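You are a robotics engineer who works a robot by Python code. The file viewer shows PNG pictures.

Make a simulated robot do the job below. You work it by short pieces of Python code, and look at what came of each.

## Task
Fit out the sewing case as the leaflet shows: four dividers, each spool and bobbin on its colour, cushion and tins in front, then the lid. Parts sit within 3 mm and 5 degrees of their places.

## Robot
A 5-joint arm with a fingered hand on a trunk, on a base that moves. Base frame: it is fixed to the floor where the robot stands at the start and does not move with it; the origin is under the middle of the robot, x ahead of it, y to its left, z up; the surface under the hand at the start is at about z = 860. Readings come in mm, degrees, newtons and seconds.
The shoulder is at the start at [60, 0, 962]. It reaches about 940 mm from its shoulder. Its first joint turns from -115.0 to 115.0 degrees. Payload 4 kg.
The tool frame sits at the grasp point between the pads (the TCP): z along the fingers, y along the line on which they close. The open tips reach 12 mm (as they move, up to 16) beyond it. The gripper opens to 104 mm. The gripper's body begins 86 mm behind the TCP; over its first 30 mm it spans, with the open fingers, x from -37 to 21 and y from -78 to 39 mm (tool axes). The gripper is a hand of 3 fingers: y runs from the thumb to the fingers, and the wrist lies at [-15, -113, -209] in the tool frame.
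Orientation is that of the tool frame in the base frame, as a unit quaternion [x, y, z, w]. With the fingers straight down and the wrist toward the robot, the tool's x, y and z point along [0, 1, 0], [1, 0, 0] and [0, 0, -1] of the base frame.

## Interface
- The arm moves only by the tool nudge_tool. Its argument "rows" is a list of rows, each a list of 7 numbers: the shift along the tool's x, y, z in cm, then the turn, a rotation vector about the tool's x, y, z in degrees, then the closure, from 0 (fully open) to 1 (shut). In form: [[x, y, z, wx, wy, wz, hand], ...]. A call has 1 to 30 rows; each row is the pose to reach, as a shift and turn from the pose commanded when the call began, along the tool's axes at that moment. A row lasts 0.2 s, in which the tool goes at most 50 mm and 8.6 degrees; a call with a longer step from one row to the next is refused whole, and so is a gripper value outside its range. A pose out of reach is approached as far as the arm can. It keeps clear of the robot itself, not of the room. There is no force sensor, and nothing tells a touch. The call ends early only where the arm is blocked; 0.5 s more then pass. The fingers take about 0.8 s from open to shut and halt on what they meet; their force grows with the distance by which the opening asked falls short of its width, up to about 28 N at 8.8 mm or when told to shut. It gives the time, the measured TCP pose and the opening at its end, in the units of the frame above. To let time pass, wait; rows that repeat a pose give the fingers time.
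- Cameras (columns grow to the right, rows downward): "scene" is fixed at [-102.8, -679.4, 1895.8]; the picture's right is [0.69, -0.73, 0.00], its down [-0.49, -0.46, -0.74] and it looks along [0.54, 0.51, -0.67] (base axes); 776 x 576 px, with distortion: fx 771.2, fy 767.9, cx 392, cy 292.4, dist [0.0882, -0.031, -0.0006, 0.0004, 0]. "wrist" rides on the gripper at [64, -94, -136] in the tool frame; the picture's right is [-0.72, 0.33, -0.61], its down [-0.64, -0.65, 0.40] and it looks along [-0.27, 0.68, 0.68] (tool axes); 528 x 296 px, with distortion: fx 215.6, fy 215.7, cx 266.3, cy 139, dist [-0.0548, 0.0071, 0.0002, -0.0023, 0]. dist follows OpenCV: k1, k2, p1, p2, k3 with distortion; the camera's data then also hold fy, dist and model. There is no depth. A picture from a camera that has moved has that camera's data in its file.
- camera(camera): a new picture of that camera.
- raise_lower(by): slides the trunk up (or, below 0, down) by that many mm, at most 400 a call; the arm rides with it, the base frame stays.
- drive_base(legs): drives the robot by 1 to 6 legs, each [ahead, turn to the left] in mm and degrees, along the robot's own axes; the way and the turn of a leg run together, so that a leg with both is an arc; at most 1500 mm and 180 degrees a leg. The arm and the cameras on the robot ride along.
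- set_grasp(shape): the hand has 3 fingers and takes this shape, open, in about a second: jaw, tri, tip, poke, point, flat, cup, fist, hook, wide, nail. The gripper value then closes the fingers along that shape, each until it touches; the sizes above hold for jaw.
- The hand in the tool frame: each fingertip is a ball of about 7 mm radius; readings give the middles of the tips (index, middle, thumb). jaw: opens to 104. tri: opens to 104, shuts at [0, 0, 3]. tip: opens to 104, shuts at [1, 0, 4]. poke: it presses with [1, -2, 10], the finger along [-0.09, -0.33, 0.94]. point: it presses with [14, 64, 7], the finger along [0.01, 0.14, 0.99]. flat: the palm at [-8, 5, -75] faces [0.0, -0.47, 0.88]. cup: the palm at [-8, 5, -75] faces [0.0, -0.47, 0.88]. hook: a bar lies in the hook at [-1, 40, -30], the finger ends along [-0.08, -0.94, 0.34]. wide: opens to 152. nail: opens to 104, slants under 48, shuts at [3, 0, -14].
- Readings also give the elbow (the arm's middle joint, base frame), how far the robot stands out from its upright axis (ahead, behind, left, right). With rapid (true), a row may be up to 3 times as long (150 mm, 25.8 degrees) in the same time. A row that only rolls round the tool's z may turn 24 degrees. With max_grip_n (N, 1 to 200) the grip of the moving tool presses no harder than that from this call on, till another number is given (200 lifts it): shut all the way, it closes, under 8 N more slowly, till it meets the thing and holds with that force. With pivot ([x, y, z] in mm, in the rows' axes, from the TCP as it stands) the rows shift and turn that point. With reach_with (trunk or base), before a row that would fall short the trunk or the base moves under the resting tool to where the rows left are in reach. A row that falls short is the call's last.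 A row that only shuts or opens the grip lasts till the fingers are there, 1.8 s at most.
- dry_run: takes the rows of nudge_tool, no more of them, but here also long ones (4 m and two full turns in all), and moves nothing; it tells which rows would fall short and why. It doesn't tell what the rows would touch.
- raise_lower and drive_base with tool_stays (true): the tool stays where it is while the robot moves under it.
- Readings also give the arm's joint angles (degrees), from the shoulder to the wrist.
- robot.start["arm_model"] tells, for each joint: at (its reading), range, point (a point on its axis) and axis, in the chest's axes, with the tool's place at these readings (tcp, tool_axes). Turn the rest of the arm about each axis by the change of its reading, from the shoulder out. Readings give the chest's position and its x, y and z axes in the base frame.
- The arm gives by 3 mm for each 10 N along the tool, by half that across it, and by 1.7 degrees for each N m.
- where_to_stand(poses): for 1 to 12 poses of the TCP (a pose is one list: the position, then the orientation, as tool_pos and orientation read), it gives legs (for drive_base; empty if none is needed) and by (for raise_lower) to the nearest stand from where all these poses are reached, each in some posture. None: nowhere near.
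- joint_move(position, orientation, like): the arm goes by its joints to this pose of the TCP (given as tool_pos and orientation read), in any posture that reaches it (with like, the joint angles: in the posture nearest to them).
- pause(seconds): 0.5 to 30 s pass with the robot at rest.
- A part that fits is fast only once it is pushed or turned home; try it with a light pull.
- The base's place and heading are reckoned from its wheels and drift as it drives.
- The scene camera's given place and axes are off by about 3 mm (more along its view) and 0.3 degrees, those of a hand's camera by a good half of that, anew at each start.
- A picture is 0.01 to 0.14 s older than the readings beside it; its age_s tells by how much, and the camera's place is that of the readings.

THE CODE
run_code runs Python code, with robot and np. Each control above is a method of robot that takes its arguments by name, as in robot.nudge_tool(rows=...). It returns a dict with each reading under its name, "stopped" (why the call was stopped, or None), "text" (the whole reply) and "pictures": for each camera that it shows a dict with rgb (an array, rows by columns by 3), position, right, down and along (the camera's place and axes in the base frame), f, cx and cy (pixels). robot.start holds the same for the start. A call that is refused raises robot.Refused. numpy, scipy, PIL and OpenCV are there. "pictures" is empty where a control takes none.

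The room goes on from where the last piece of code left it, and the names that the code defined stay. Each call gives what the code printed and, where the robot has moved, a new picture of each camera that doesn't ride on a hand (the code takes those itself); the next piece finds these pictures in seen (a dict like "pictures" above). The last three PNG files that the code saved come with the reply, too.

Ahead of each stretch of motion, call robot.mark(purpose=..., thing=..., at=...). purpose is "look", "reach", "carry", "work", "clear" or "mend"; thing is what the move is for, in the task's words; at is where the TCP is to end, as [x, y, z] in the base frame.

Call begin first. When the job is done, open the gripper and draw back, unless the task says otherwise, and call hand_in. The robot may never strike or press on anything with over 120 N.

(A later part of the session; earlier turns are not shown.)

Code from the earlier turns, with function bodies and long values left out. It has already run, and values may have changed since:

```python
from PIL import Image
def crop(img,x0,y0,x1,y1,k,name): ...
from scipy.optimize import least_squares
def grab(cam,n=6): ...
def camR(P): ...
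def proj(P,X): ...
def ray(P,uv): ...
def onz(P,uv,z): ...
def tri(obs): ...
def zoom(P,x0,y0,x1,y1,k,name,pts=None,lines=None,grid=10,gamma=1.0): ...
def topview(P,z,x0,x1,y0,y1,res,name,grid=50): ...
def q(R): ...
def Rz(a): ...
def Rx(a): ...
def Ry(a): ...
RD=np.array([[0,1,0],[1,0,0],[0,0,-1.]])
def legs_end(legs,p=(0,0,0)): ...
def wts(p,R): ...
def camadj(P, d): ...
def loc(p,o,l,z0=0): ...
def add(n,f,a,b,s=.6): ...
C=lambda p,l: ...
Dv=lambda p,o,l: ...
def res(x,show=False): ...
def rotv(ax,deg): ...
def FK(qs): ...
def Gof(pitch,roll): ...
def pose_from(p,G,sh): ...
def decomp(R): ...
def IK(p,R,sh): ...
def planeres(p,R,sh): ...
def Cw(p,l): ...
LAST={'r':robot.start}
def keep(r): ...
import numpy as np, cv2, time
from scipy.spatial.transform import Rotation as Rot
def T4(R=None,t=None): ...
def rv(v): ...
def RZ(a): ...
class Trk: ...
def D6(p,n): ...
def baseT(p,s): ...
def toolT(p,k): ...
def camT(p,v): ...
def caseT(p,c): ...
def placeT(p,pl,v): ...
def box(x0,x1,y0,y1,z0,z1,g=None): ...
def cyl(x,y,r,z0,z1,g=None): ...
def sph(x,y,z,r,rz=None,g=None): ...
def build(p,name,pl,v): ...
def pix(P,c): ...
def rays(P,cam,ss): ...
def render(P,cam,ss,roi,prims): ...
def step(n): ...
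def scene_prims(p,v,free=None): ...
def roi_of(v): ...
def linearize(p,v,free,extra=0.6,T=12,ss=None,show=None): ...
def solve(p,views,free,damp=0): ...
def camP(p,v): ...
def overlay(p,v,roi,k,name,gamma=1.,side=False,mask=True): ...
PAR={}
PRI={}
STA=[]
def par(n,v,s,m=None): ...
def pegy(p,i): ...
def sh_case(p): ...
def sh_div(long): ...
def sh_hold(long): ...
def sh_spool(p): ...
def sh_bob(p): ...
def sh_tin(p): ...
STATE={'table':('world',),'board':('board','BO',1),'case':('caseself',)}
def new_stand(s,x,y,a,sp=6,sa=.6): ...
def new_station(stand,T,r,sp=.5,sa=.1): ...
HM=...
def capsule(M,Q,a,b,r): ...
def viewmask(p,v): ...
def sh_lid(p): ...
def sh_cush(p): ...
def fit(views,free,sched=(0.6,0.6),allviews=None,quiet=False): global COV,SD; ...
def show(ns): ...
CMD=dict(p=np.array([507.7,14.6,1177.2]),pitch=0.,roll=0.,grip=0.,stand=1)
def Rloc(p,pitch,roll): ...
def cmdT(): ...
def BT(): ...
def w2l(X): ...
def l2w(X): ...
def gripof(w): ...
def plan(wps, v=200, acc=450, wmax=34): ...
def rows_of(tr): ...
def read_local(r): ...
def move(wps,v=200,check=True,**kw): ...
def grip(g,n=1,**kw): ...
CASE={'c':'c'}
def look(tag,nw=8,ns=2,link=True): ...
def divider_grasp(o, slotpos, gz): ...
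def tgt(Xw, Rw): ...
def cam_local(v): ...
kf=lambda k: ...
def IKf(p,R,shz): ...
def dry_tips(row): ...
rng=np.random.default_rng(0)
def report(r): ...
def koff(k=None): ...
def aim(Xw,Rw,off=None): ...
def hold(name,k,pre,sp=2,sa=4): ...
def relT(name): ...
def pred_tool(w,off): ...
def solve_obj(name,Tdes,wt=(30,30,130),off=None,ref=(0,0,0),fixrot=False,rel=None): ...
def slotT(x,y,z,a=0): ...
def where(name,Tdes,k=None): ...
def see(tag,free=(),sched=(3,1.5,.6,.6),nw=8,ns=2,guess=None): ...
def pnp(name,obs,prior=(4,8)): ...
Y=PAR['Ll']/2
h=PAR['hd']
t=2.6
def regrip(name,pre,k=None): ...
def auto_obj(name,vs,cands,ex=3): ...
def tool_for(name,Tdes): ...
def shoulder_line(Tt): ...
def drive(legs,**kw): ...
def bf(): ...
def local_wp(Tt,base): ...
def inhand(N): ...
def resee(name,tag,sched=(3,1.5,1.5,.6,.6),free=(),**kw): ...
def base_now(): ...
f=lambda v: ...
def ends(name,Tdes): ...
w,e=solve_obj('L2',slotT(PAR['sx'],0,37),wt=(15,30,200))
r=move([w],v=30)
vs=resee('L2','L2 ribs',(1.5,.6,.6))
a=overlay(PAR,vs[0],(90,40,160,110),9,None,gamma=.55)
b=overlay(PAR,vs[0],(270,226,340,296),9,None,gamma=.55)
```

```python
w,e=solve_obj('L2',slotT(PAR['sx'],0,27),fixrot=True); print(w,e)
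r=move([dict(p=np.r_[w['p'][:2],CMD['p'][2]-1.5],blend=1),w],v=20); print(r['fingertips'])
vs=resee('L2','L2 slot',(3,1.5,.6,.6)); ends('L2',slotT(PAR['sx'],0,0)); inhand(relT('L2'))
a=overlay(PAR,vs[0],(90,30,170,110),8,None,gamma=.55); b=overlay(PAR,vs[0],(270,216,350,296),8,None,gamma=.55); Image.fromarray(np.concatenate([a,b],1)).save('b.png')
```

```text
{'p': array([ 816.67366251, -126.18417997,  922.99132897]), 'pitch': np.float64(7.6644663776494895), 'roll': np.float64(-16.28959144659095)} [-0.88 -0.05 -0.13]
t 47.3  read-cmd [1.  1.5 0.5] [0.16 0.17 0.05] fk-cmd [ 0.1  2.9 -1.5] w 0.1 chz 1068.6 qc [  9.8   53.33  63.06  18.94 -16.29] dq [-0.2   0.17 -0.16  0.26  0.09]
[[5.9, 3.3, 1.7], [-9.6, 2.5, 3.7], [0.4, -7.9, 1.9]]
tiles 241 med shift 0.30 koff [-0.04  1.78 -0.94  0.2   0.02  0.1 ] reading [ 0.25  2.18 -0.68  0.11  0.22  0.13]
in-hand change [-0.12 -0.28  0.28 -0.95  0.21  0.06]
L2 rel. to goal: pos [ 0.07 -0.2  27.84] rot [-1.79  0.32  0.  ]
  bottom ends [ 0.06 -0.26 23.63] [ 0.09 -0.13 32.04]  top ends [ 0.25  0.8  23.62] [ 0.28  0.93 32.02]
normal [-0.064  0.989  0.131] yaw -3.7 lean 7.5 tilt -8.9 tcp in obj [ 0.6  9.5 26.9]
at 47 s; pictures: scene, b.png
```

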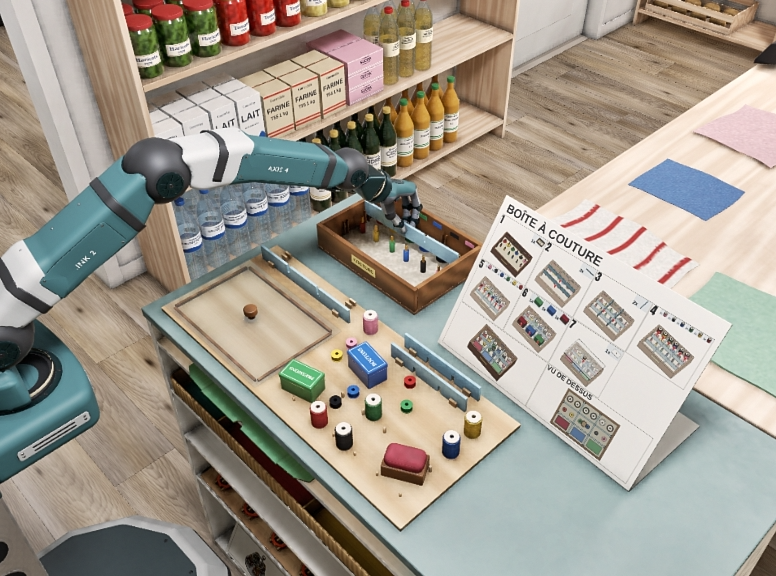

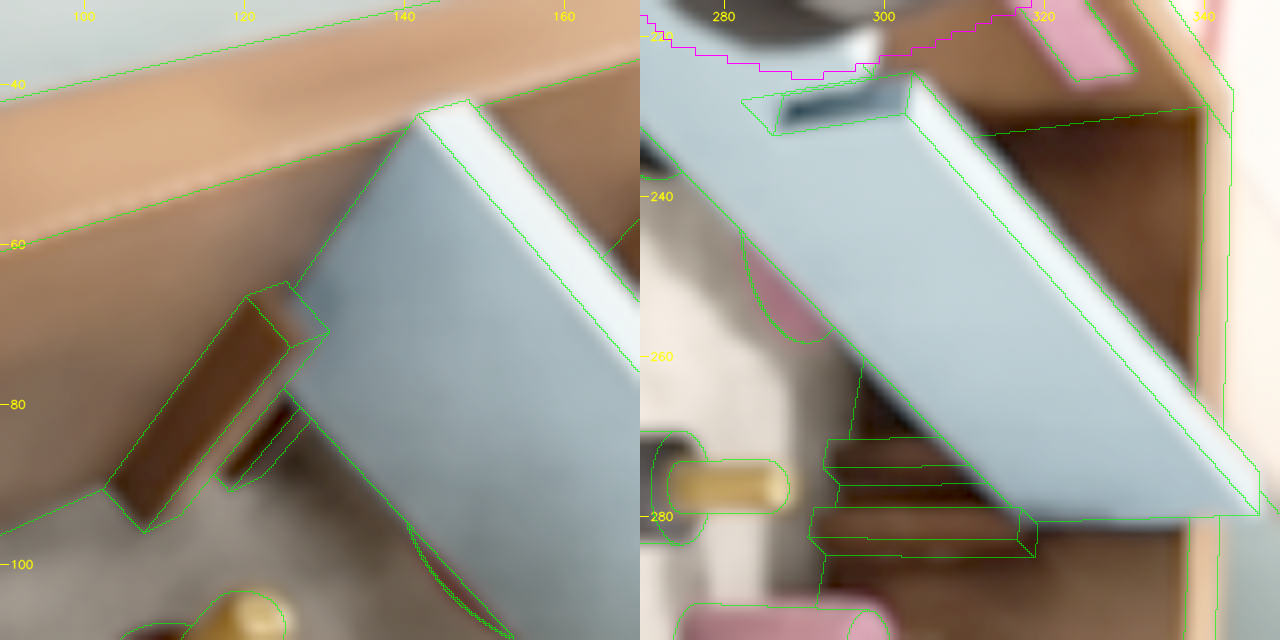

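```python
def wshift(d,**kw):
    # waypoint: commanded pose shifted by d given in the case's axes
    w=dict(p=CMD['p']+BT()[:3,:3].T@RZ(PAR[CASE['c']+'a'])@np.array(d,float)); w.update(kw); return w
r=move([wshift([0,0.3,-10],roll=CMD['roll']+.9)],v=20); print(r['fingertips'])
vs=resee('L2','L2 slot2',(3,1.5,.6,.6)); ends('L2',slotT(PAR['sx'],0,0)); inhand(relT('L2'))
a=overlay(PAR,vs[0],(90,30,170,110),8,None,gamma=.55); b=overlay(PAR,vs[0],(270,216,350,296),8,None,gamma=.55); Image.fromarray(np.concatenate([a,b],1)).save('b.png')
```

```text
t 48.2  read-cmd [-0.5  0.8  1.2] [-0.02  0.01  0.19] fk-cmd [ 0.6  1.6 -0.6] w 0.1 chz 1068.7 qc [  9.83  54.09  63.37  17.88 -15.39] dq [-0.13  0.11 -0.07 -0.08 -0.21]
[[6.6, 4.5, 2.5], [-9.6, 2.5, 3.7], [0.4, -7.9, 1.9]]
tiles 241 med shift 0.49 koff [ 0.05  0.49 -0.46 -0.11 -0.2   0.23] reading [ 0.43  1.03  0.49 -0.14 -0.03  0.27]
in-hand change [ 0.39  0.32  0.75  0.98 -0.51  0.51]
L2 rel. to goal: pos [ 0.65 -0.68 19.  ] rot [-0.49 -0.49 -0.02]
  bottom ends [ 0.69 -0.69 17.86] [ 0.61 -0.68 20.14]  top ends [ 0.4  -0.4  17.85] [ 0.31 -0.39 20.14]
normal [-0.057  0.991  0.121] yaw -3.3 lean 6.9 tilt -9.9 tcp in obj [ 0.5  9.6 26. ]
at 48 s; pictures: scene, b.png
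```

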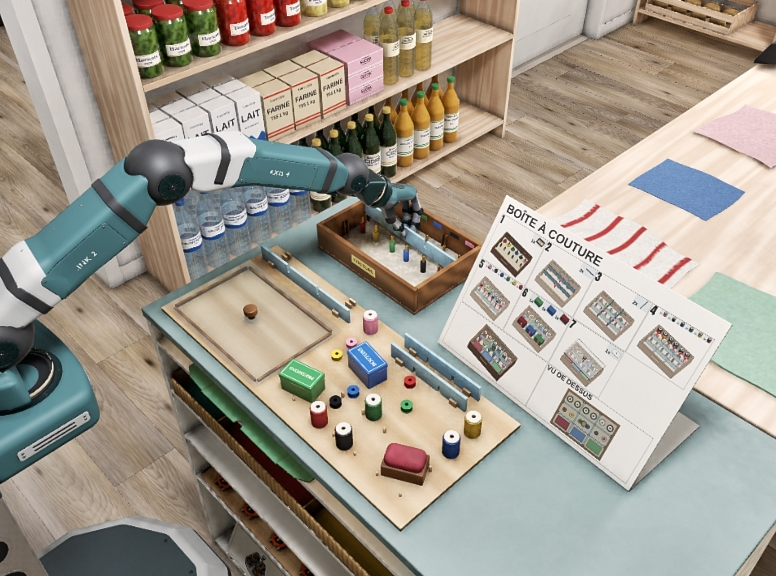

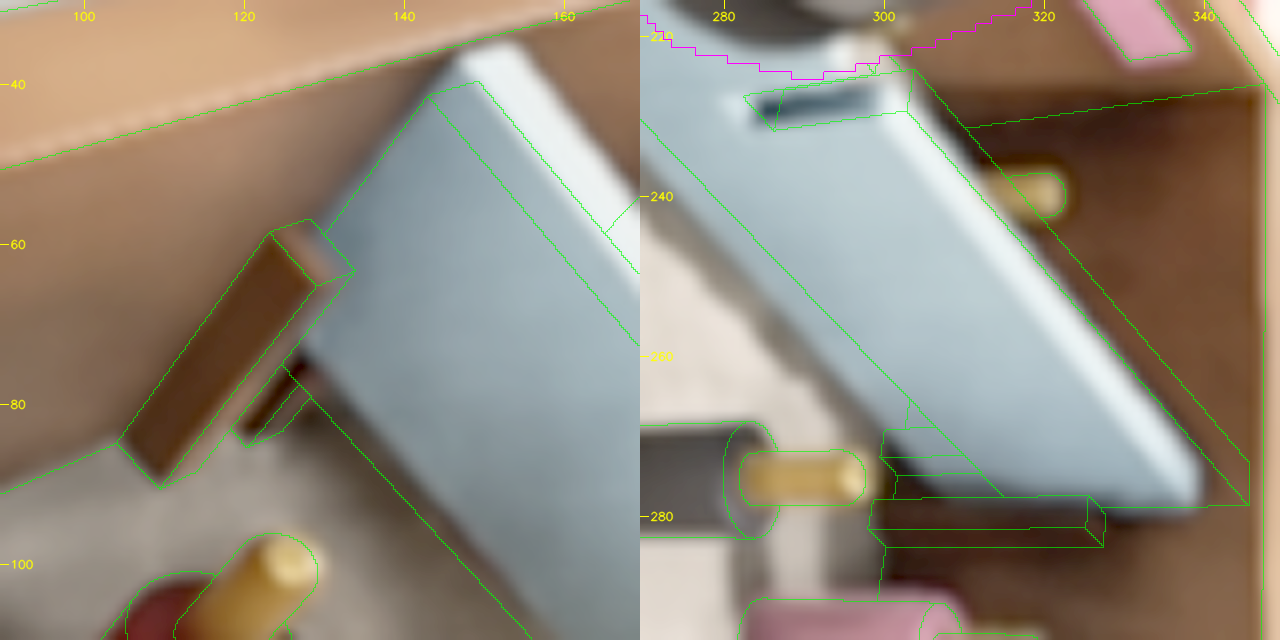

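```python
pre=STATE['L2'][1]; gf={pre+str(i) for i in range(6)}; k=vs[0]['k']
pnp('L2',[(vs[0],(-t,Y,h),(146.7,36.5)),(vs[0],(t,Y,h),(153.5,34)),(vs[0],(-t,-Y,h),(338,280)),(vs[0],(-t,-PAR['sy']-3.3,h),(297.5,229)),(vs[0],(-t,-Y,0),(306,279))],(2,6))
for n in gf: PRI[n]=(PAR[n],3)
fit(vs,kf(k)|gf,(1.5,1.5,.6,.6)); ends('L2',slotT(PAR['sx'],0,0)); inhand(relT('L2')); print(koff())
overlay(PAR,vs[0],(80,0,360,296),4,'a.png',gamma=.7)
```

```text
pnp [ 0.43  2.89 -1.9   3.8  -0.18 -0.05] [ 0.4 -0.6 -0.3  0.4 -1.4 -0.5 -0.2  0.7  1.9  0.2]
ex 1.5 1.4s ['154/0.62', '9/0.96'] gL26_1-1.10 gL26_2+1.33 gL26_5+0.98 k15_1-0.07 k15_4+0.08
ex 1.5 1.2s ['155/0.46', '9/0.43'] gL26_3-0.13 gL26_5-0.09 gL26_4+0.10 gL26_1-0.02 gL26_0+0.03
ex 0.6 2.6s ['241/0.33', '13/0.22'] gL26_2+0.25 gL26_0-0.27 k15_1+0.07 k15_3-0.05 k15_4-0.07
ex 0.6 2.8s ['240/0.29', '13/0.16'] gL26_2+0.05 k15_4-0.02 k15_1+0.01 gL26_0-0.05 k15_0-0.02
L2 rel. to goal: pos [ 0.02  0.66 17.93] rot [2.4  0.23 0.23]
  bottom ends [-0.5   0.54 23.58] [ 0.53  0.78 12.28]  top ends [-0.36 -0.88 23.55] [ 0.67 -0.64 12.25]
normal [-0.05   0.99   0.132] yaw -2.9 lean 7.6 tilt -12.8 tcp in obj [ 0.8  9.6 26.6]
[ 0.03449569  0.49378974 -0.46200775 -0.10904123 -0.20979449  0.22682914]
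at 48 s; pictures: a.png
```

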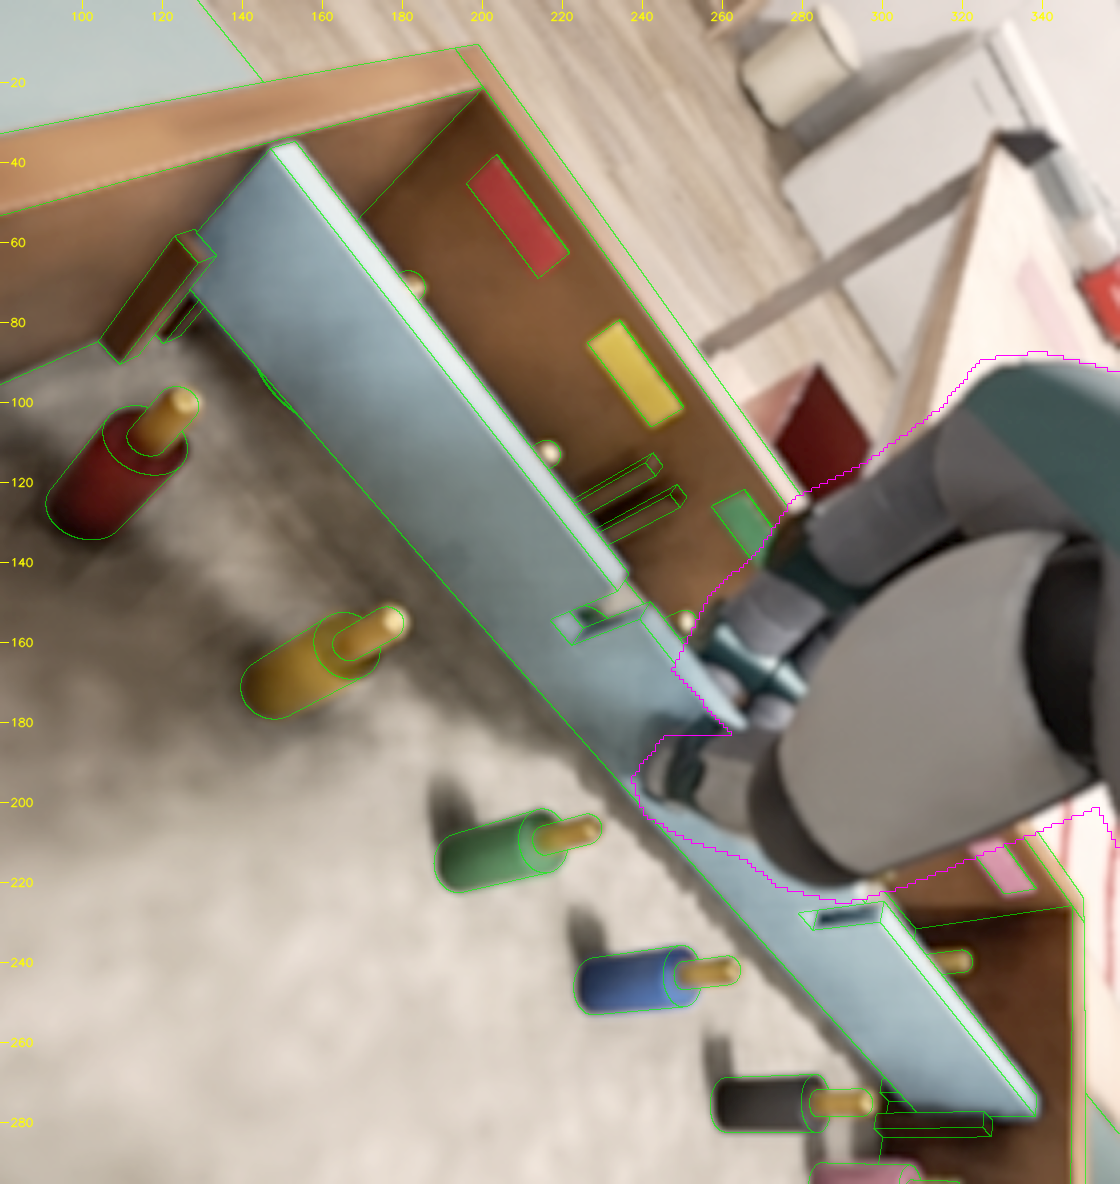

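```python
def refit_tilt(name,vs,cands):
    pre=STATE[name][1]; gf={pre+str(i) for i in range(6)}; k=vs[0]['k']; base={n:PAR[n] for n in gf|kf(k)}; out=[]
    for c in cands:
        PAR.update(base)
        for i in range(6): PAR[pre+str(i)]=c[i]; PRI[pre+str(i)]=(c[i],3)
        l=linearize(PAR,vs[0],gf,extra=1.5,T=16); tl=l['tiles']; out.append(np.median(tl[:,5])+.3*np.mean(np.minimum(tl[:,5],300)))
    b=int(np.argmin(out)); print('cands',np.round(out,1),'->',cands[b])
    for i in range(6): PAR[pre+str(i)]=cands[b][i]; PRI[pre+str(i)]=(cands[b][i],3)
    fit(vs,kf(k)|gf,(1.5,1.5,.6,.6),quiet=True); print('in-hand change',np.round([PAR[n] for n in sorted(gf)],2),'koff',koff().round(2))
TILTS=[[0,np.radians(a)*27,0,a,0,0] for a in(-5,-3.5,-2,-1,0,1,2,3.5)]
r=move([wshift([0,-1.0,-1.0],blend=.5),wshift([0,-1.0,-9])],v=20); print(r['fingertips'])
vs=resee('L2','L2 slot3',(1.5,)); refit_tilt('L2',vs,TILTS); ends('L2',slotT(PAR['sx'],0,0)); inhand(relT('L2'))
overlay(PAR,vs[0],(80,0,360,296),3,'a.png',gamma=.7)
```

```text
t 49.1  read-cmd [-0.7  2.5 -0.1] [ 0.08 -0.09  0.11] fk-cmd [-0.1  1.6  0.5] w 0.1 chz 1068.6 qc [  9.9   54.83  63.5   17.   -15.39] dq [-0.1  -0.13  0.2  -0.1   0.19]
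[[6.6, 4.5, 2.5], [-9.6, 2.5, 3.7], [0.4, -7.9, 1.9]]
tiles 156 med shift 0.79 koff [-0.26  1.43  0.2   0.13 -0.14  0.01] reading [-0.37  1.64  0.88  0.13 -0.09  0.  ]
in-hand change [ 0.79  0.1  -0.2   0.14 -0.78  0.3 ]
cands [53.9 44.3 46.4 38.1 13.4 39.2 46.8 53.1] -> [0, np.float64(0.0), 0, 0, 0, 0]
in-hand change [ 0.82 -0.05  0.06  0.6  -1.35  0.81] koff [-0.34  1.38  0.02  0.15 -0.25  0.  ]
L2 rel. to goal: pos [0.41 0.61 9.43] rot [ 3.26 -1.18  0.71]
  bottom ends [-1.34  0.38 17.08] [2.16 0.84 1.77]  top ends [-2.03 -1.56 17.02] [ 1.47 -1.1   1.71]
normal [-0.042  0.993  0.106] yaw -2.4 lean 6.1 tilt -13.5 tcp in obj [ 0.8 10.  26.5]
at 49 s; pictures: scene, a.png
```

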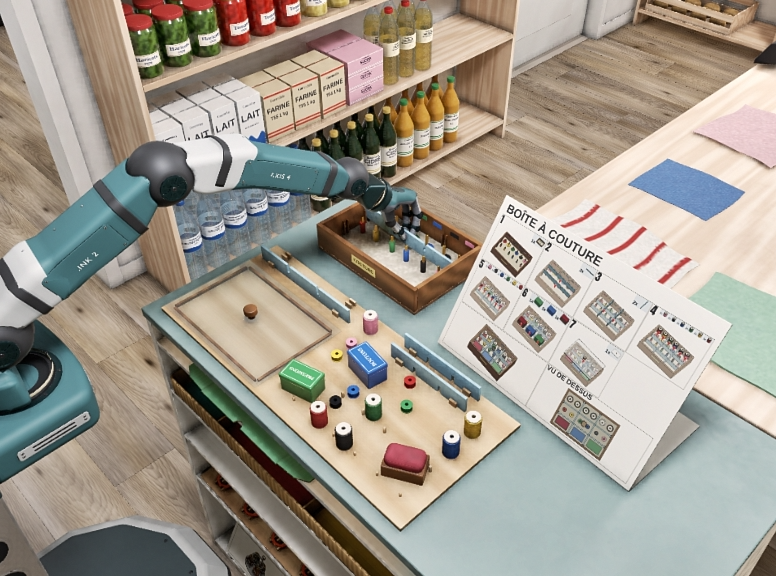

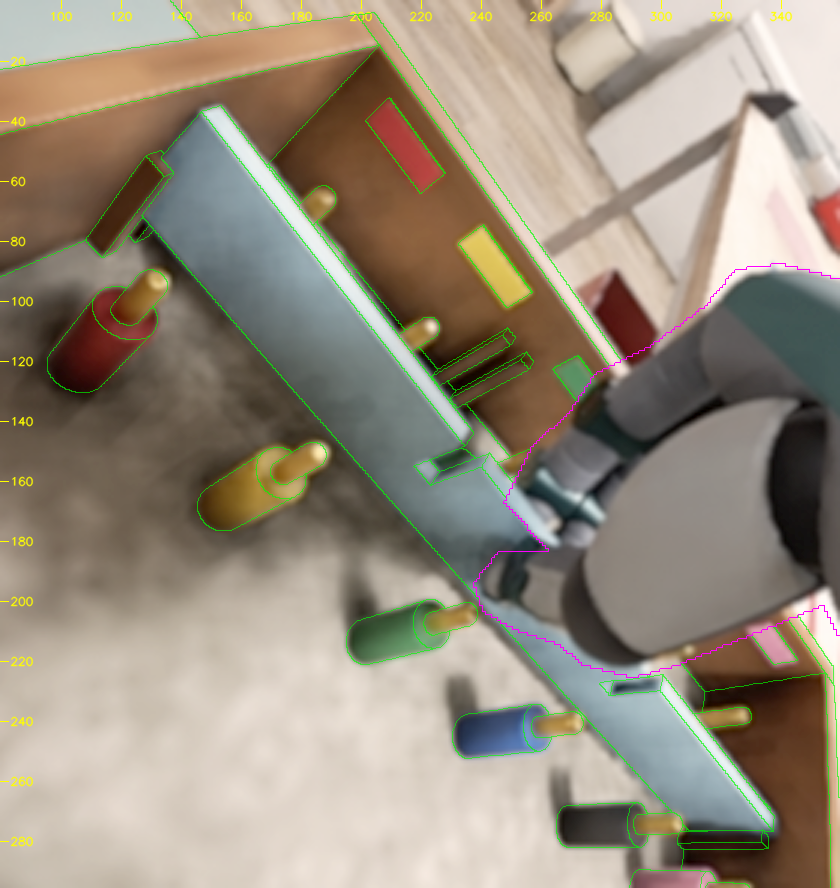

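```python
robot.mark(purpose='work',thing='long divider',at=l2w(CMD['p']+[0,0,-10]).round().tolist())
r=move([wshift([0,0,-10.5],roll=CMD['roll']+.8)],v=20); print(r['fingertips'])
vs=resee('L2','L2 home',(1.5,)); refit_tilt('L2',vs,TILTS); ends('L2',slotT(PAR['sx'],0,0)); inhand(relT('L2'))
overlay(PAR,vs[0],(80,0,360,296),3,'a.png',gamma=.7)
```

```text
t 50.0  read-cmd [0.7 0.7 1.9] [-0.1  -0.01  0.23] fk-cmd [0.7 1.8 1.5] w 0.2 chz 1068.7 qc [  9.94  55.71  63.68  15.95 -14.59] dq [-0.14 -0.11  0.02 -0.05 -0.11]
[[6.6, 4.5, 2.5], [-10.6, 3.7, 3.0], [0.4, -7.9, 1.9]]
tiles 157 med shift 1.12 koff [ 0.26  1.08  1.06 -0.13 -0.16  0.17] reading [ 0.58  0.99  1.75 -0.11 -0.15  0.2 ]
in-hand change [ 0.05 -0.25 -0.65 -0.84  0.99 -0.5 ]
cands [48.1 32.1 36.9 44.3 44.9 56.9 58.3 62.6] -> [0, np.float64(-1.6493361431346414), 0, -3.5, 0, 0]
in-hand change [-0.49 -0.69  0.59 -3.28  1.25 -0.02] koff [-0.15  1.11  1.12 -0.14 -0.28  0.22]
L2 rel. to goal: pos [ 0.1  -0.25  0.52] rot [ 0.24 -0.07  0.3 ]
  bottom ends [-0.61 -0.25  1.09] [ 0.81 -0.25 -0.04]  top ends [-0.65 -0.4   1.09] [ 0.77 -0.39 -0.04]
normal [-0.038  0.991  0.127] yaw -2.2 lean 7.3 tilt -10.2 tcp in obj [ 0.7  9.1 26.5]
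at 50 s; pictures: scene, a.png
```

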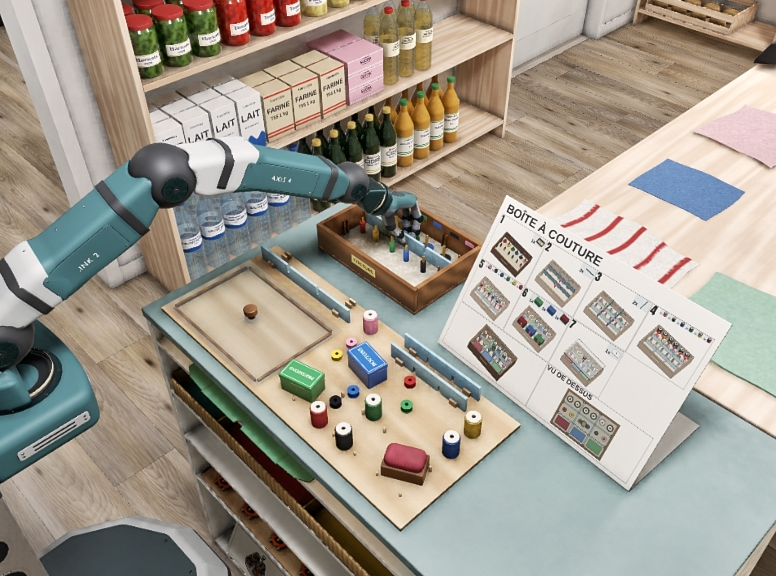

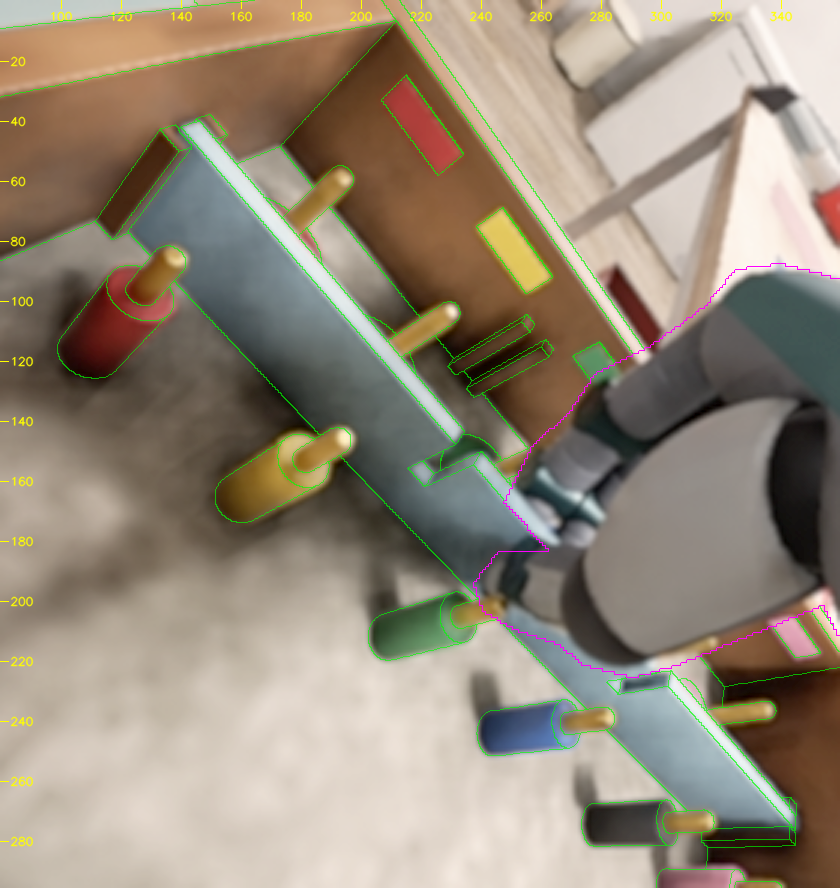

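```python
def placed(name,x,y,a=0,z=0,sp=.6,sa=.3,R=None):
    pre='p'+name+'_'
    for i in range(6): par(pre+str(i),0,sp if i<3 else (sa if np.isscalar(sa) else sa[i-3]))
    STATE[name]=('case',pre,T4(RZ(a) if R is None else R,[x,y,z])); return {pre+str(i) for i in range(6)}
def plan_div(name,Tplace,s,dyaw=-3.75,gz=26.3):
    # tool pose in the divider's frame once it hangs free; lean phi chosen so that the place lies in the arm's plane
    sh=l2w([60,0,0])[:2]
    G=lambda phi:T4(RZ(-dyaw)@RD@Ry(phi),[1.6,s,gz])
    phi=least_squares(lambda v:[planeres((Tplace@G(v[0]))[:3,3],(Tplace@G(v[0]))[:3,:3],sh)],[-10]).x[0]
    Tp=placeT(PAR,STATE[name],{})@G(phi); print('phi',phi,'yaw mismatch at pick',planeres(Tp[:3,3],Tp[:3,:3],sh))
    psi,pi,ro=decomp(Tp[:3,:3]); return Tp,pi,ro
Tp,pi_,ro_=plan_div('L1',slotT(-PAR['sx'],0,0),3); print(Tp[:3,3],pi_,ro_)
robot.mark(purpose='clear',thing='long divider',at=l2w(CMD['p']+[0,0,50]).round().tolist())
r=grip(gripof(13)); pf=placed('L2',PAR['sx'],0)
r=move([dict(p=CMD['p']+[0,0,14])],v=40)
vs=see('L2 left',pf,(1.5,.6,.6)); ends('L2',slotT(PAR['sx'],0,0))
overlay(PAR,vs[0],(80,0,360,296),3,'a.png',gamma=.7)
```

```text
phi -9.932702846573799 yaw mismatch at pick 3.742677327014434
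[611.24548562 231.57257991 893.41615075] 1.125064493321262 -16.223750011251635
t 51.3  read-cmd [-0.3  0.6 -0.8] [-0.03  0.04  0.1 ] fk-cmd [-0.7  2.  -1.9] w 15.6 chz 1068.6 qc [  9.94  55.7   63.68  15.96 -14.59] dq [-0.14  0.    0.32 -0.26 -0.11]
[[6.4, 12.8, 4.7], [-11.2, 13.5, 4.1], [-1.0, -19.0, 3.1]]
t 52.4  read-cmd [ 0.4  2.  -0.1] [-0.02 -0.13  0.18] fk-cmd [ 0.7  1.9 -1.2] w 13.0 chz 1068.6 qc [  9.94  54.54  63.46  17.34 -14.59] dq [-0.14  0.16 -0.06 -0.14 -0.01]
tiles 260 med shift 0.34 koff [ 0.61  1.98 -1.63  0.02 -0.22  0.16] reading [ 0.47  1.56 -0.38 -0.04 -0.08  0.17]
L2 rel. to goal: pos [-0.04  0.44  0.63] rot [0.17 0.11 0.19]
  bottom ends [-0.49  0.44  1.03] [0.41 0.44 0.23]  top ends [-0.42  0.34  1.03] [0.47 0.34 0.23]
at 52 s; pictures: scene, a.png
```

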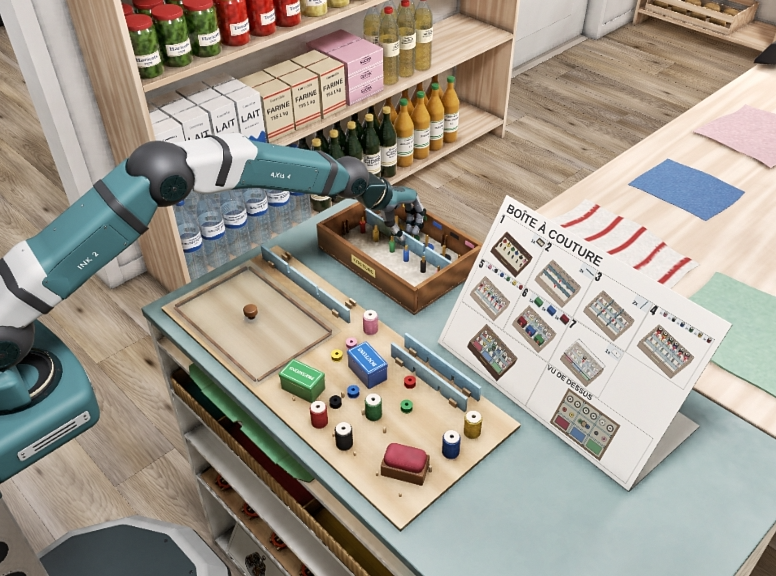

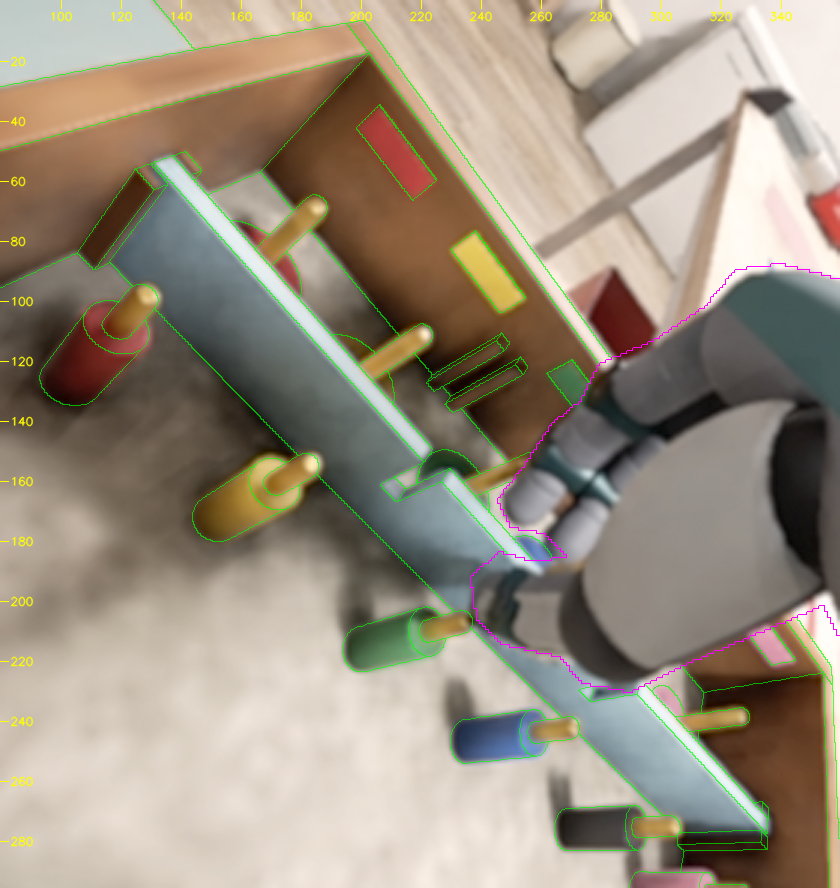

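```python
HM[26]=[[(528,128),(488,140),(470,122),(400,102),(370,96),(340,88),(325,90),(315,102),(297,113),(280,120),(273,131),(263,139),(255,152),(247,160),(250,172),(262,173),(264,180),(273,183),(274,193),(246,192),(235,200),(236,212),(244,220),(262,229),(275,234),(292,235),(305,224),(354,201),(370,232),(400,262),(428,285),(434,296),(528,296)]]
Xp=loc(PAR,'L1',(0.8,3,26.3),PAR['zb'])
off=np.array([-.3,1.0,-1.0])
g=dict(p=w2l(Xp)-off,pitch=pi_,roll=ro_,grip=gripof(26))
robot.mark(purpose='reach',thing='long divider',at=Xp.round().tolist())
zc=948
r=move([dict(p=np.r_[CMD['p'][:2],zc+5],blend=22),dict(p=np.r_[g['p'][:2],zc],pitch=pi_,roll=ro_,grip=g['grip'],blend=25),dict(p=g['p']+[0,0,22],v=120)],v=190); print(r['fingertips'])
vs=see('L1 hover',{'L1x','L1y','L1a'}); show(['L1x','L1y','L1a'])
def tips_in(name,k=None):
    k=len(STA)-1 if k is None else k
    T=np.linalg.inv(placeT(PAR,STATE[name],dict(k=k,case=CASE['c'])))@toolT(PAR,k); ft=np.array(STA[k]['r']['fingertips'])@T[:3,:3].T+T[:3,3]
    print('tcp in',name,T[:3,3].round(1),'tips',ft.round(1).tolist())
tips_in('L1'); overlay(PAR,vs[0],(20,0,360,296),3,'a.png')
```

```text
t 55.1  read-cmd [0.9 0.4 0.2] [ 0.11  0.09 -0.  ] fk-cmd [0.8 1.8 0.7] w 24.8 chz 1068.6 qc [  8.08  20.51 119.64   1.73 -16.22] dq [-0.18 -0.01 -0.14  0.17  0.22]
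[[5.9, 19.8, 4.6], [-10.8, 19.5, 4.0], [-0.6, -20.4, 2.7]]
tiles 250 med shift 0.19 koff [-0.28  2.14  0.13  0.05 -0.13 -0.2 ] reading [ 0.64  1.07  1.07  0.14  0.   -0.01]
L1x 609.48(0.01), L1y 228.69(0.05), L1a -3.27(0.01)
tcp in L1 [ 0.8  4.1 49.4] tips [[19.9, 11.3, 43.9], [21.4, -5.0, 47.4], [-19.4, 0.8, 46.8]]
at 55 s; pictures: scene, a.png
```

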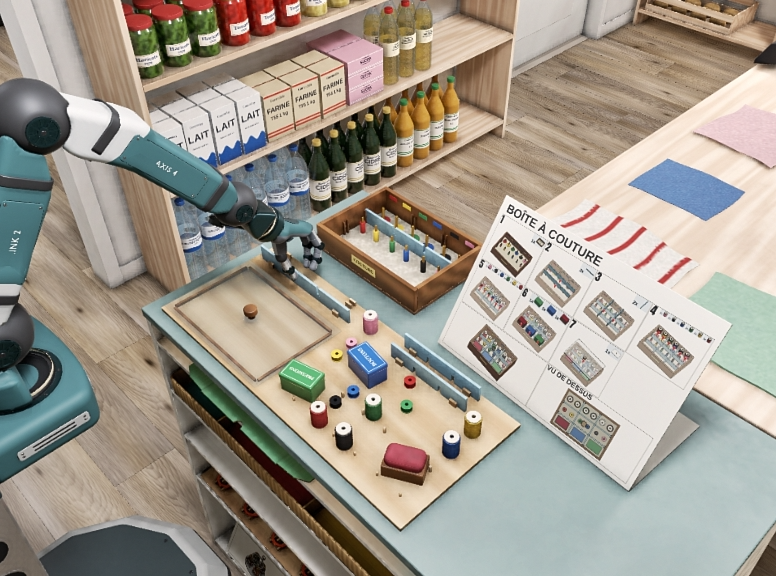

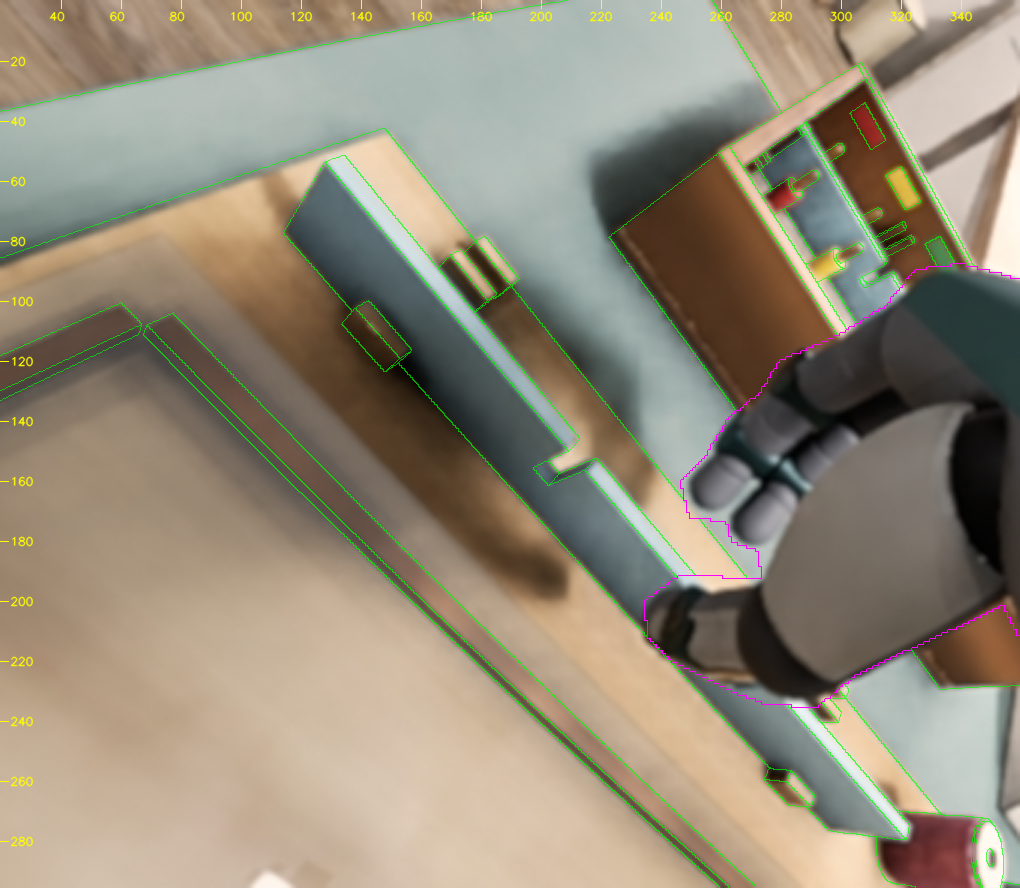

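```python
r=move([wshift([0.7,0,-23])],v=80)
r=grip(1.0,max_grip_n=14)
k=new_station(CMD['stand'],cmdT(),r)
for i in range(6): PAR['k%d_%d'%(k,i)]=koff(k-1)[i]
# expected free pose in the fingers: as the first divider had it
Ntool=np.linalg.inv(T4(RZ(3.75)@RD@Ry(-9.93),[1.6,3.5,26.5]))
for i in range(6): par('gL1a_%d'%i,0,3)
STATE['L1']=('held','gL1a_',Ntool)
w,e=solve_obj('L1',slotT(-PAR['sx'],0,66),off=np.array([0,1.5,-.5,.1,0,0]),fixrot=True); print(w,e)
robot.mark(purpose='carry',thing='long divider',at=l2w(w['p']-[0,0,66]).round().tolist())
up=CMD['p'].copy(); up[2]=w['p'][2]+6
r=move([dict(p=CMD['p']+[0,0,14],v=50),dict(p=up,blend=22),dict(p=w['p']+[0,0,6],blend=6),w],v=150); print(r['fingertips'])
vs=resee('L1','L1 over',(3,1.5)); YAWS=[[0,0,0,0,0,a] for a in(-6,-4.5,-3,-1.5,0,1.5,3,4.5,6)]
refit_tilt('L1',vs,YAWS); ends('L1',slotT(-PAR['sx'],0,0)); inhand(relT('L1'))
overlay(PAR,vs[0],(20,0,360,296),3,'a.png',gamma=.8)
```

```text
t 56.0  read-cmd [-0.   0.4  1. ] [ 0.19  0.18 -0.1 ] fk-cmd [ 1.2  1.6 -0.6] w 24.8 chz 1068.6 qc [  8.07  23.49 120.01  -1.63 -16.22] dq [-0.17  0.21 -0.21  0.03  0.22]
t 57.7  read-cmd [-0.3  0.6  1. ] [ 0.19  0.18 -0.1 ] fk-cmd [ 0.4  1.7 -1.2] w 0.5 chz 1068.6 qc [  8.07  23.49 120.01  -1.63 -16.22] dq [-0.17  0.21 -0.11  0.03  0.22]
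[[5.9, 8.1, 4.1], [-10.7, 7.4, 4.4], [0.4, -7.4, 3.0]]
{'p': array([ 757.10428753, -130.77506658,  960.58869511]), 'pitch': np.float64(1.1250644980069053), 'roll': np.float64(-16.2237503959258)} [ 0.1   0.   -0.08]
t 60.4  read-cmd [ 1.3  1.4 -1.4] [ 0.2  -0.07  0.08] fk-cmd [ 1.3  2.4 -2.4] w 0.6 chz 1068.6 qc [ 10.99  43.02  72.99  25.86 -16.22] dq [-0.19  0.38 -0.29  0.04  0.22]
[[5.9, 8.1, 4.1], [-10.7, 7.4, 4.4], [0.4, -7.4, 3.0]]
tiles 170 med shift 0.81 koff [ 1.12  1.61 -2.37  0.18 -0.19 -0.09] reading [ 1.37  1.89 -1.68  0.15  0.05  0.02]
in-hand change [ 0.02  0.03  0.15 -1.25  3.22 -1.61]
cands [48.4 36.7 32.9 34.7 43.  41.5 43.7 52.3 48. ] -> [0, 0, 0, 0, 0, -3]
in-hand change [ 1.69  0.42 -0.13  0.16 -3.64 -2.11] koff [ 1.1   1.58 -2.26  0.19 -0.18 -0.07]
L1 rel. to goal: pos [ 2.87  0.58 64.1 ] rot [ 0.34 -3.81 -2.27]
  bottom ends [ 8.17  0.47 65.09] [-2.42  0.69 63.11]  top ends [ 5.91  0.31 65.01] [-4.69  0.53 63.04]
normal [-0.111  0.993 -0.045] yaw -6.4 lean -2.6 tilt -10.1 tcp in obj [ 1.5  3.2 26.6]
at 60 s; pictures: scene, a.png
```

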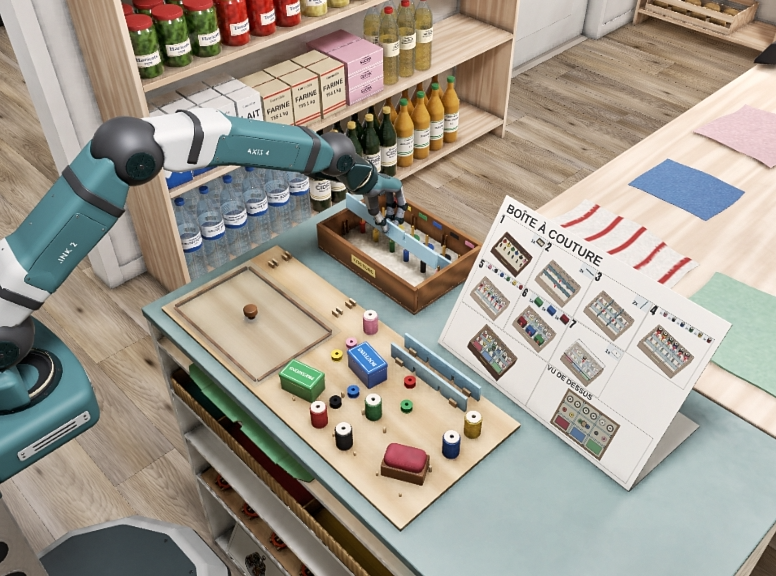

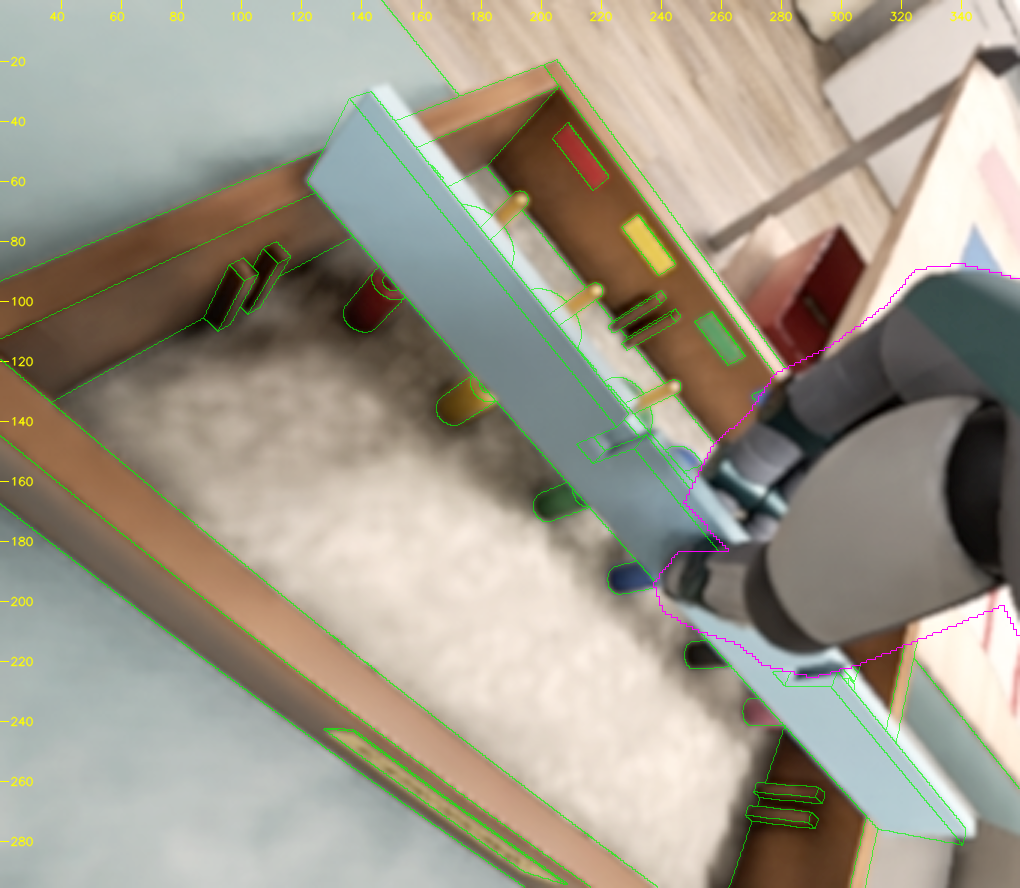

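```python
def score(l):
    tl=l['tiles']; return np.mean(np.log(tl[:,5]+4))
def multistart(name,vs,cands,it=2):
    pre=STATE[name][1]; ns=[pre+str(i) for i in range(6)]; gf=set(ns); k=vs[0]['k']; out=[]
    for c in cands:
        for n,a in zip(ns,c): PAR[n]=a; PRI[n]=(a,3)
        for j in range(it):
            for v in vs: linearize(PAR,v,gf,extra=1.5,T=16)
            solve(PAR,vs,gf)
        out.append((score(linearize(PAR,vs[0],gf,extra=1.5,T=16)),[PAR[n] for n in ns]))
    b=min(out,key=lambda o:o[0]); print('scores',[round(o[0],2) for o in out])
    for n,a in zip(ns,b[1]): PAR[n]=a; PRI[n]=(a,3)
    fit(vs,kf(k)|gf,(1.5,1.5,.6,.6),quiet=True); print('in-hand change',np.round([PAR[n] for n in ns],2),'koff',koff().round(2),'score',round(score(vs[0]['lin']),2))
def about(tilt=0,lean=0,yaw=0,c=(0,0,26.5),d=(0,0,0)):
    r_=[tilt,lean,yaw]; return np.r_[np.array(c)-rv(r_)@c+d,r_].tolist()
multistart('L1',vs,[about(0,l,y,d=(2,0,0)) for l in(0,5) for y in(-4,-2,0)]); ends('L1',slotT(-PAR['sx'],0,0)); inhand(relT('L1'))
overlay(PAR,vs[0],(20,0,360,296),3,'a.png',gamma=.8)
```

```text
scores [np.float64(2.54), np.float64(2.58), np.float64(3.18), np.float64(2.45), np.float64(2.39), np.float64(3.23)]
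in-hand change [-0.2   0.33  2.36 -0.07  5.31 -2.34] koff [ 1.11  1.6  -2.25  0.18 -0.18 -0.06] score 2.64
L1 rel. to goal: pos [ 0.98  0.5  66.6 ] rot [ 0.12  5.15 -2.48]
  bottom ends [ 6.82  0.37 66.63] [-4.86  0.62 66.57]  top ends [ 9.86  0.23 66.49] [-1.81  0.48 66.43]
normal [-0.088  0.99   0.109] yaw -5.1 lean 6.3 tilt -9.7 tcp in obj [-0.6  3.2 24.2]
at 60 s; pictures: a.png
```

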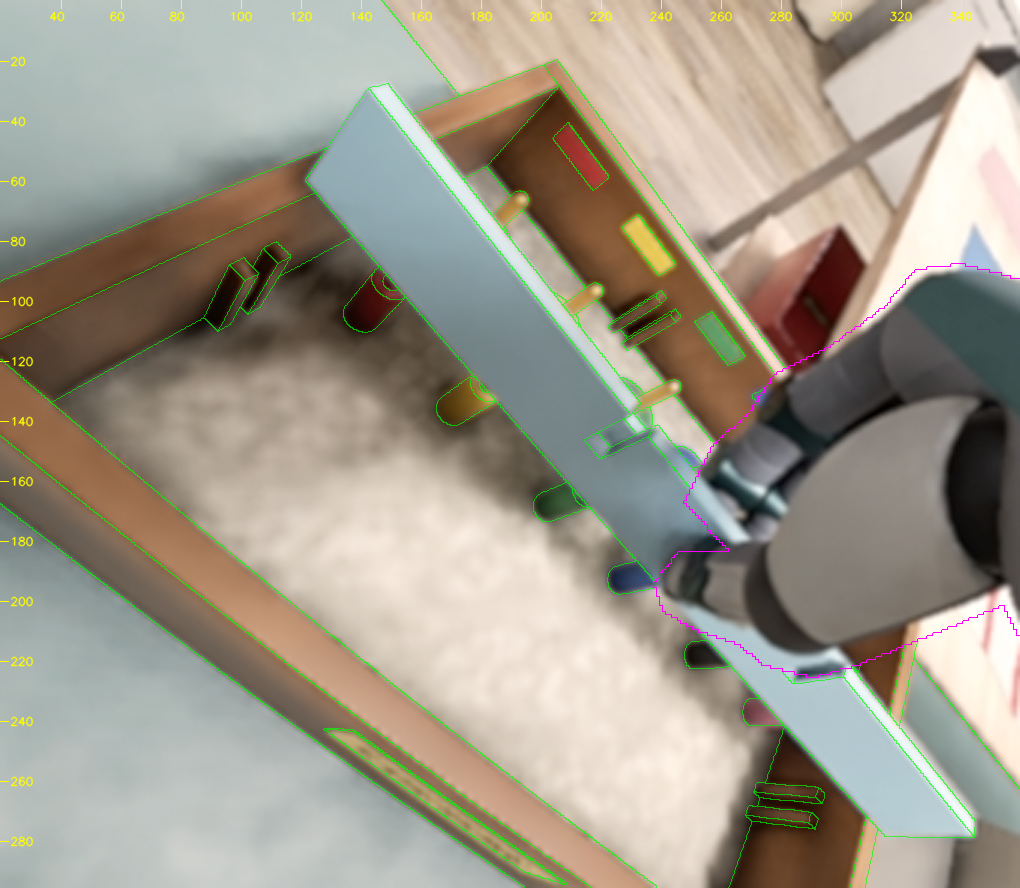

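```python
def query_cmd(n=10):
    r=LAST['r']; ft=np.array(r['fingertips']).mean(0); ch=np.array(r['chest position']); ca=np.array(r['chest axes'])
    A=[];B=[]
    for i in range(n):
        d=rng.normal(size=3); d*=rng.uniform(60,100)/np.linalg.norm(d)
        for sg in(1,-1):
            dd=sg*d+rng.uniform(-.2,.2,3); tp=dry_tips(dd.tolist()+[0,0,0,CMD['grip']]).mean(0); A.append(ft+dd*10); B.append(ca@(tp-[ch[0],ch[1],0]))
    A=np.array(A);B=np.array(B); Rr=Rot.align_vectors(B-B.mean(0),A-A.mean(0))[0].as_matrix(); tt=B.mean(0)-Rr@A.mean(0)
    return T4(Rr,tt),np.abs(A@Rr.T+tt-B).max()
t0=time.time(); Tq,er=query_cmd(5); print(time.time()-t0,er,(Tq[:3,3]-cmdT()[:3,3]).round(2),np.degrees(Rot.from_matrix(Tq[:3,:3]@cmdT()[:3,:3].T).as_rotvec()).round(3))
def turn_for(Tt,lo=-60,hi=60):
    b=base_now()
    f=lambda a:planeres(Tt[:3,3],Tt[:3,:3],b[:2]+60*np.array([np.cos(np.radians(b[2]+a)),np.sin(np.radians(b[2]+a))]))
    A=np.arange(lo,hi,.1); e=np.array([f(a) for a in A]); i=np.argmin(np.abs(e)); return round(float(A[i]),1),e[i],f(0)
Tt=tool_for('L1',slotT(-PAR['sx'],0,0)); print(turn_for(Tt),decomp(Tt[:3,:3]),koff(),base_now())
```

```text
3.7395050525665283 0.5136912281777768 [-0.01  1.64 -0.11] [ 0.14   0.013 -0.008]
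(-40.8, np.float64(-0.002301735934508997), np.float64(-4.082542150272559)) (np.float64(-9.202811329771444), np.float64(6.384384674796479), np.float64(-15.05445098630403)) [ 1.11218692  1.6002386  -2.25450408  0.17669216 -0.1770758  -0.06161621] [ 32.24143201 315.36895659  -1.52726619]
at 60 s; pictures: scene
```

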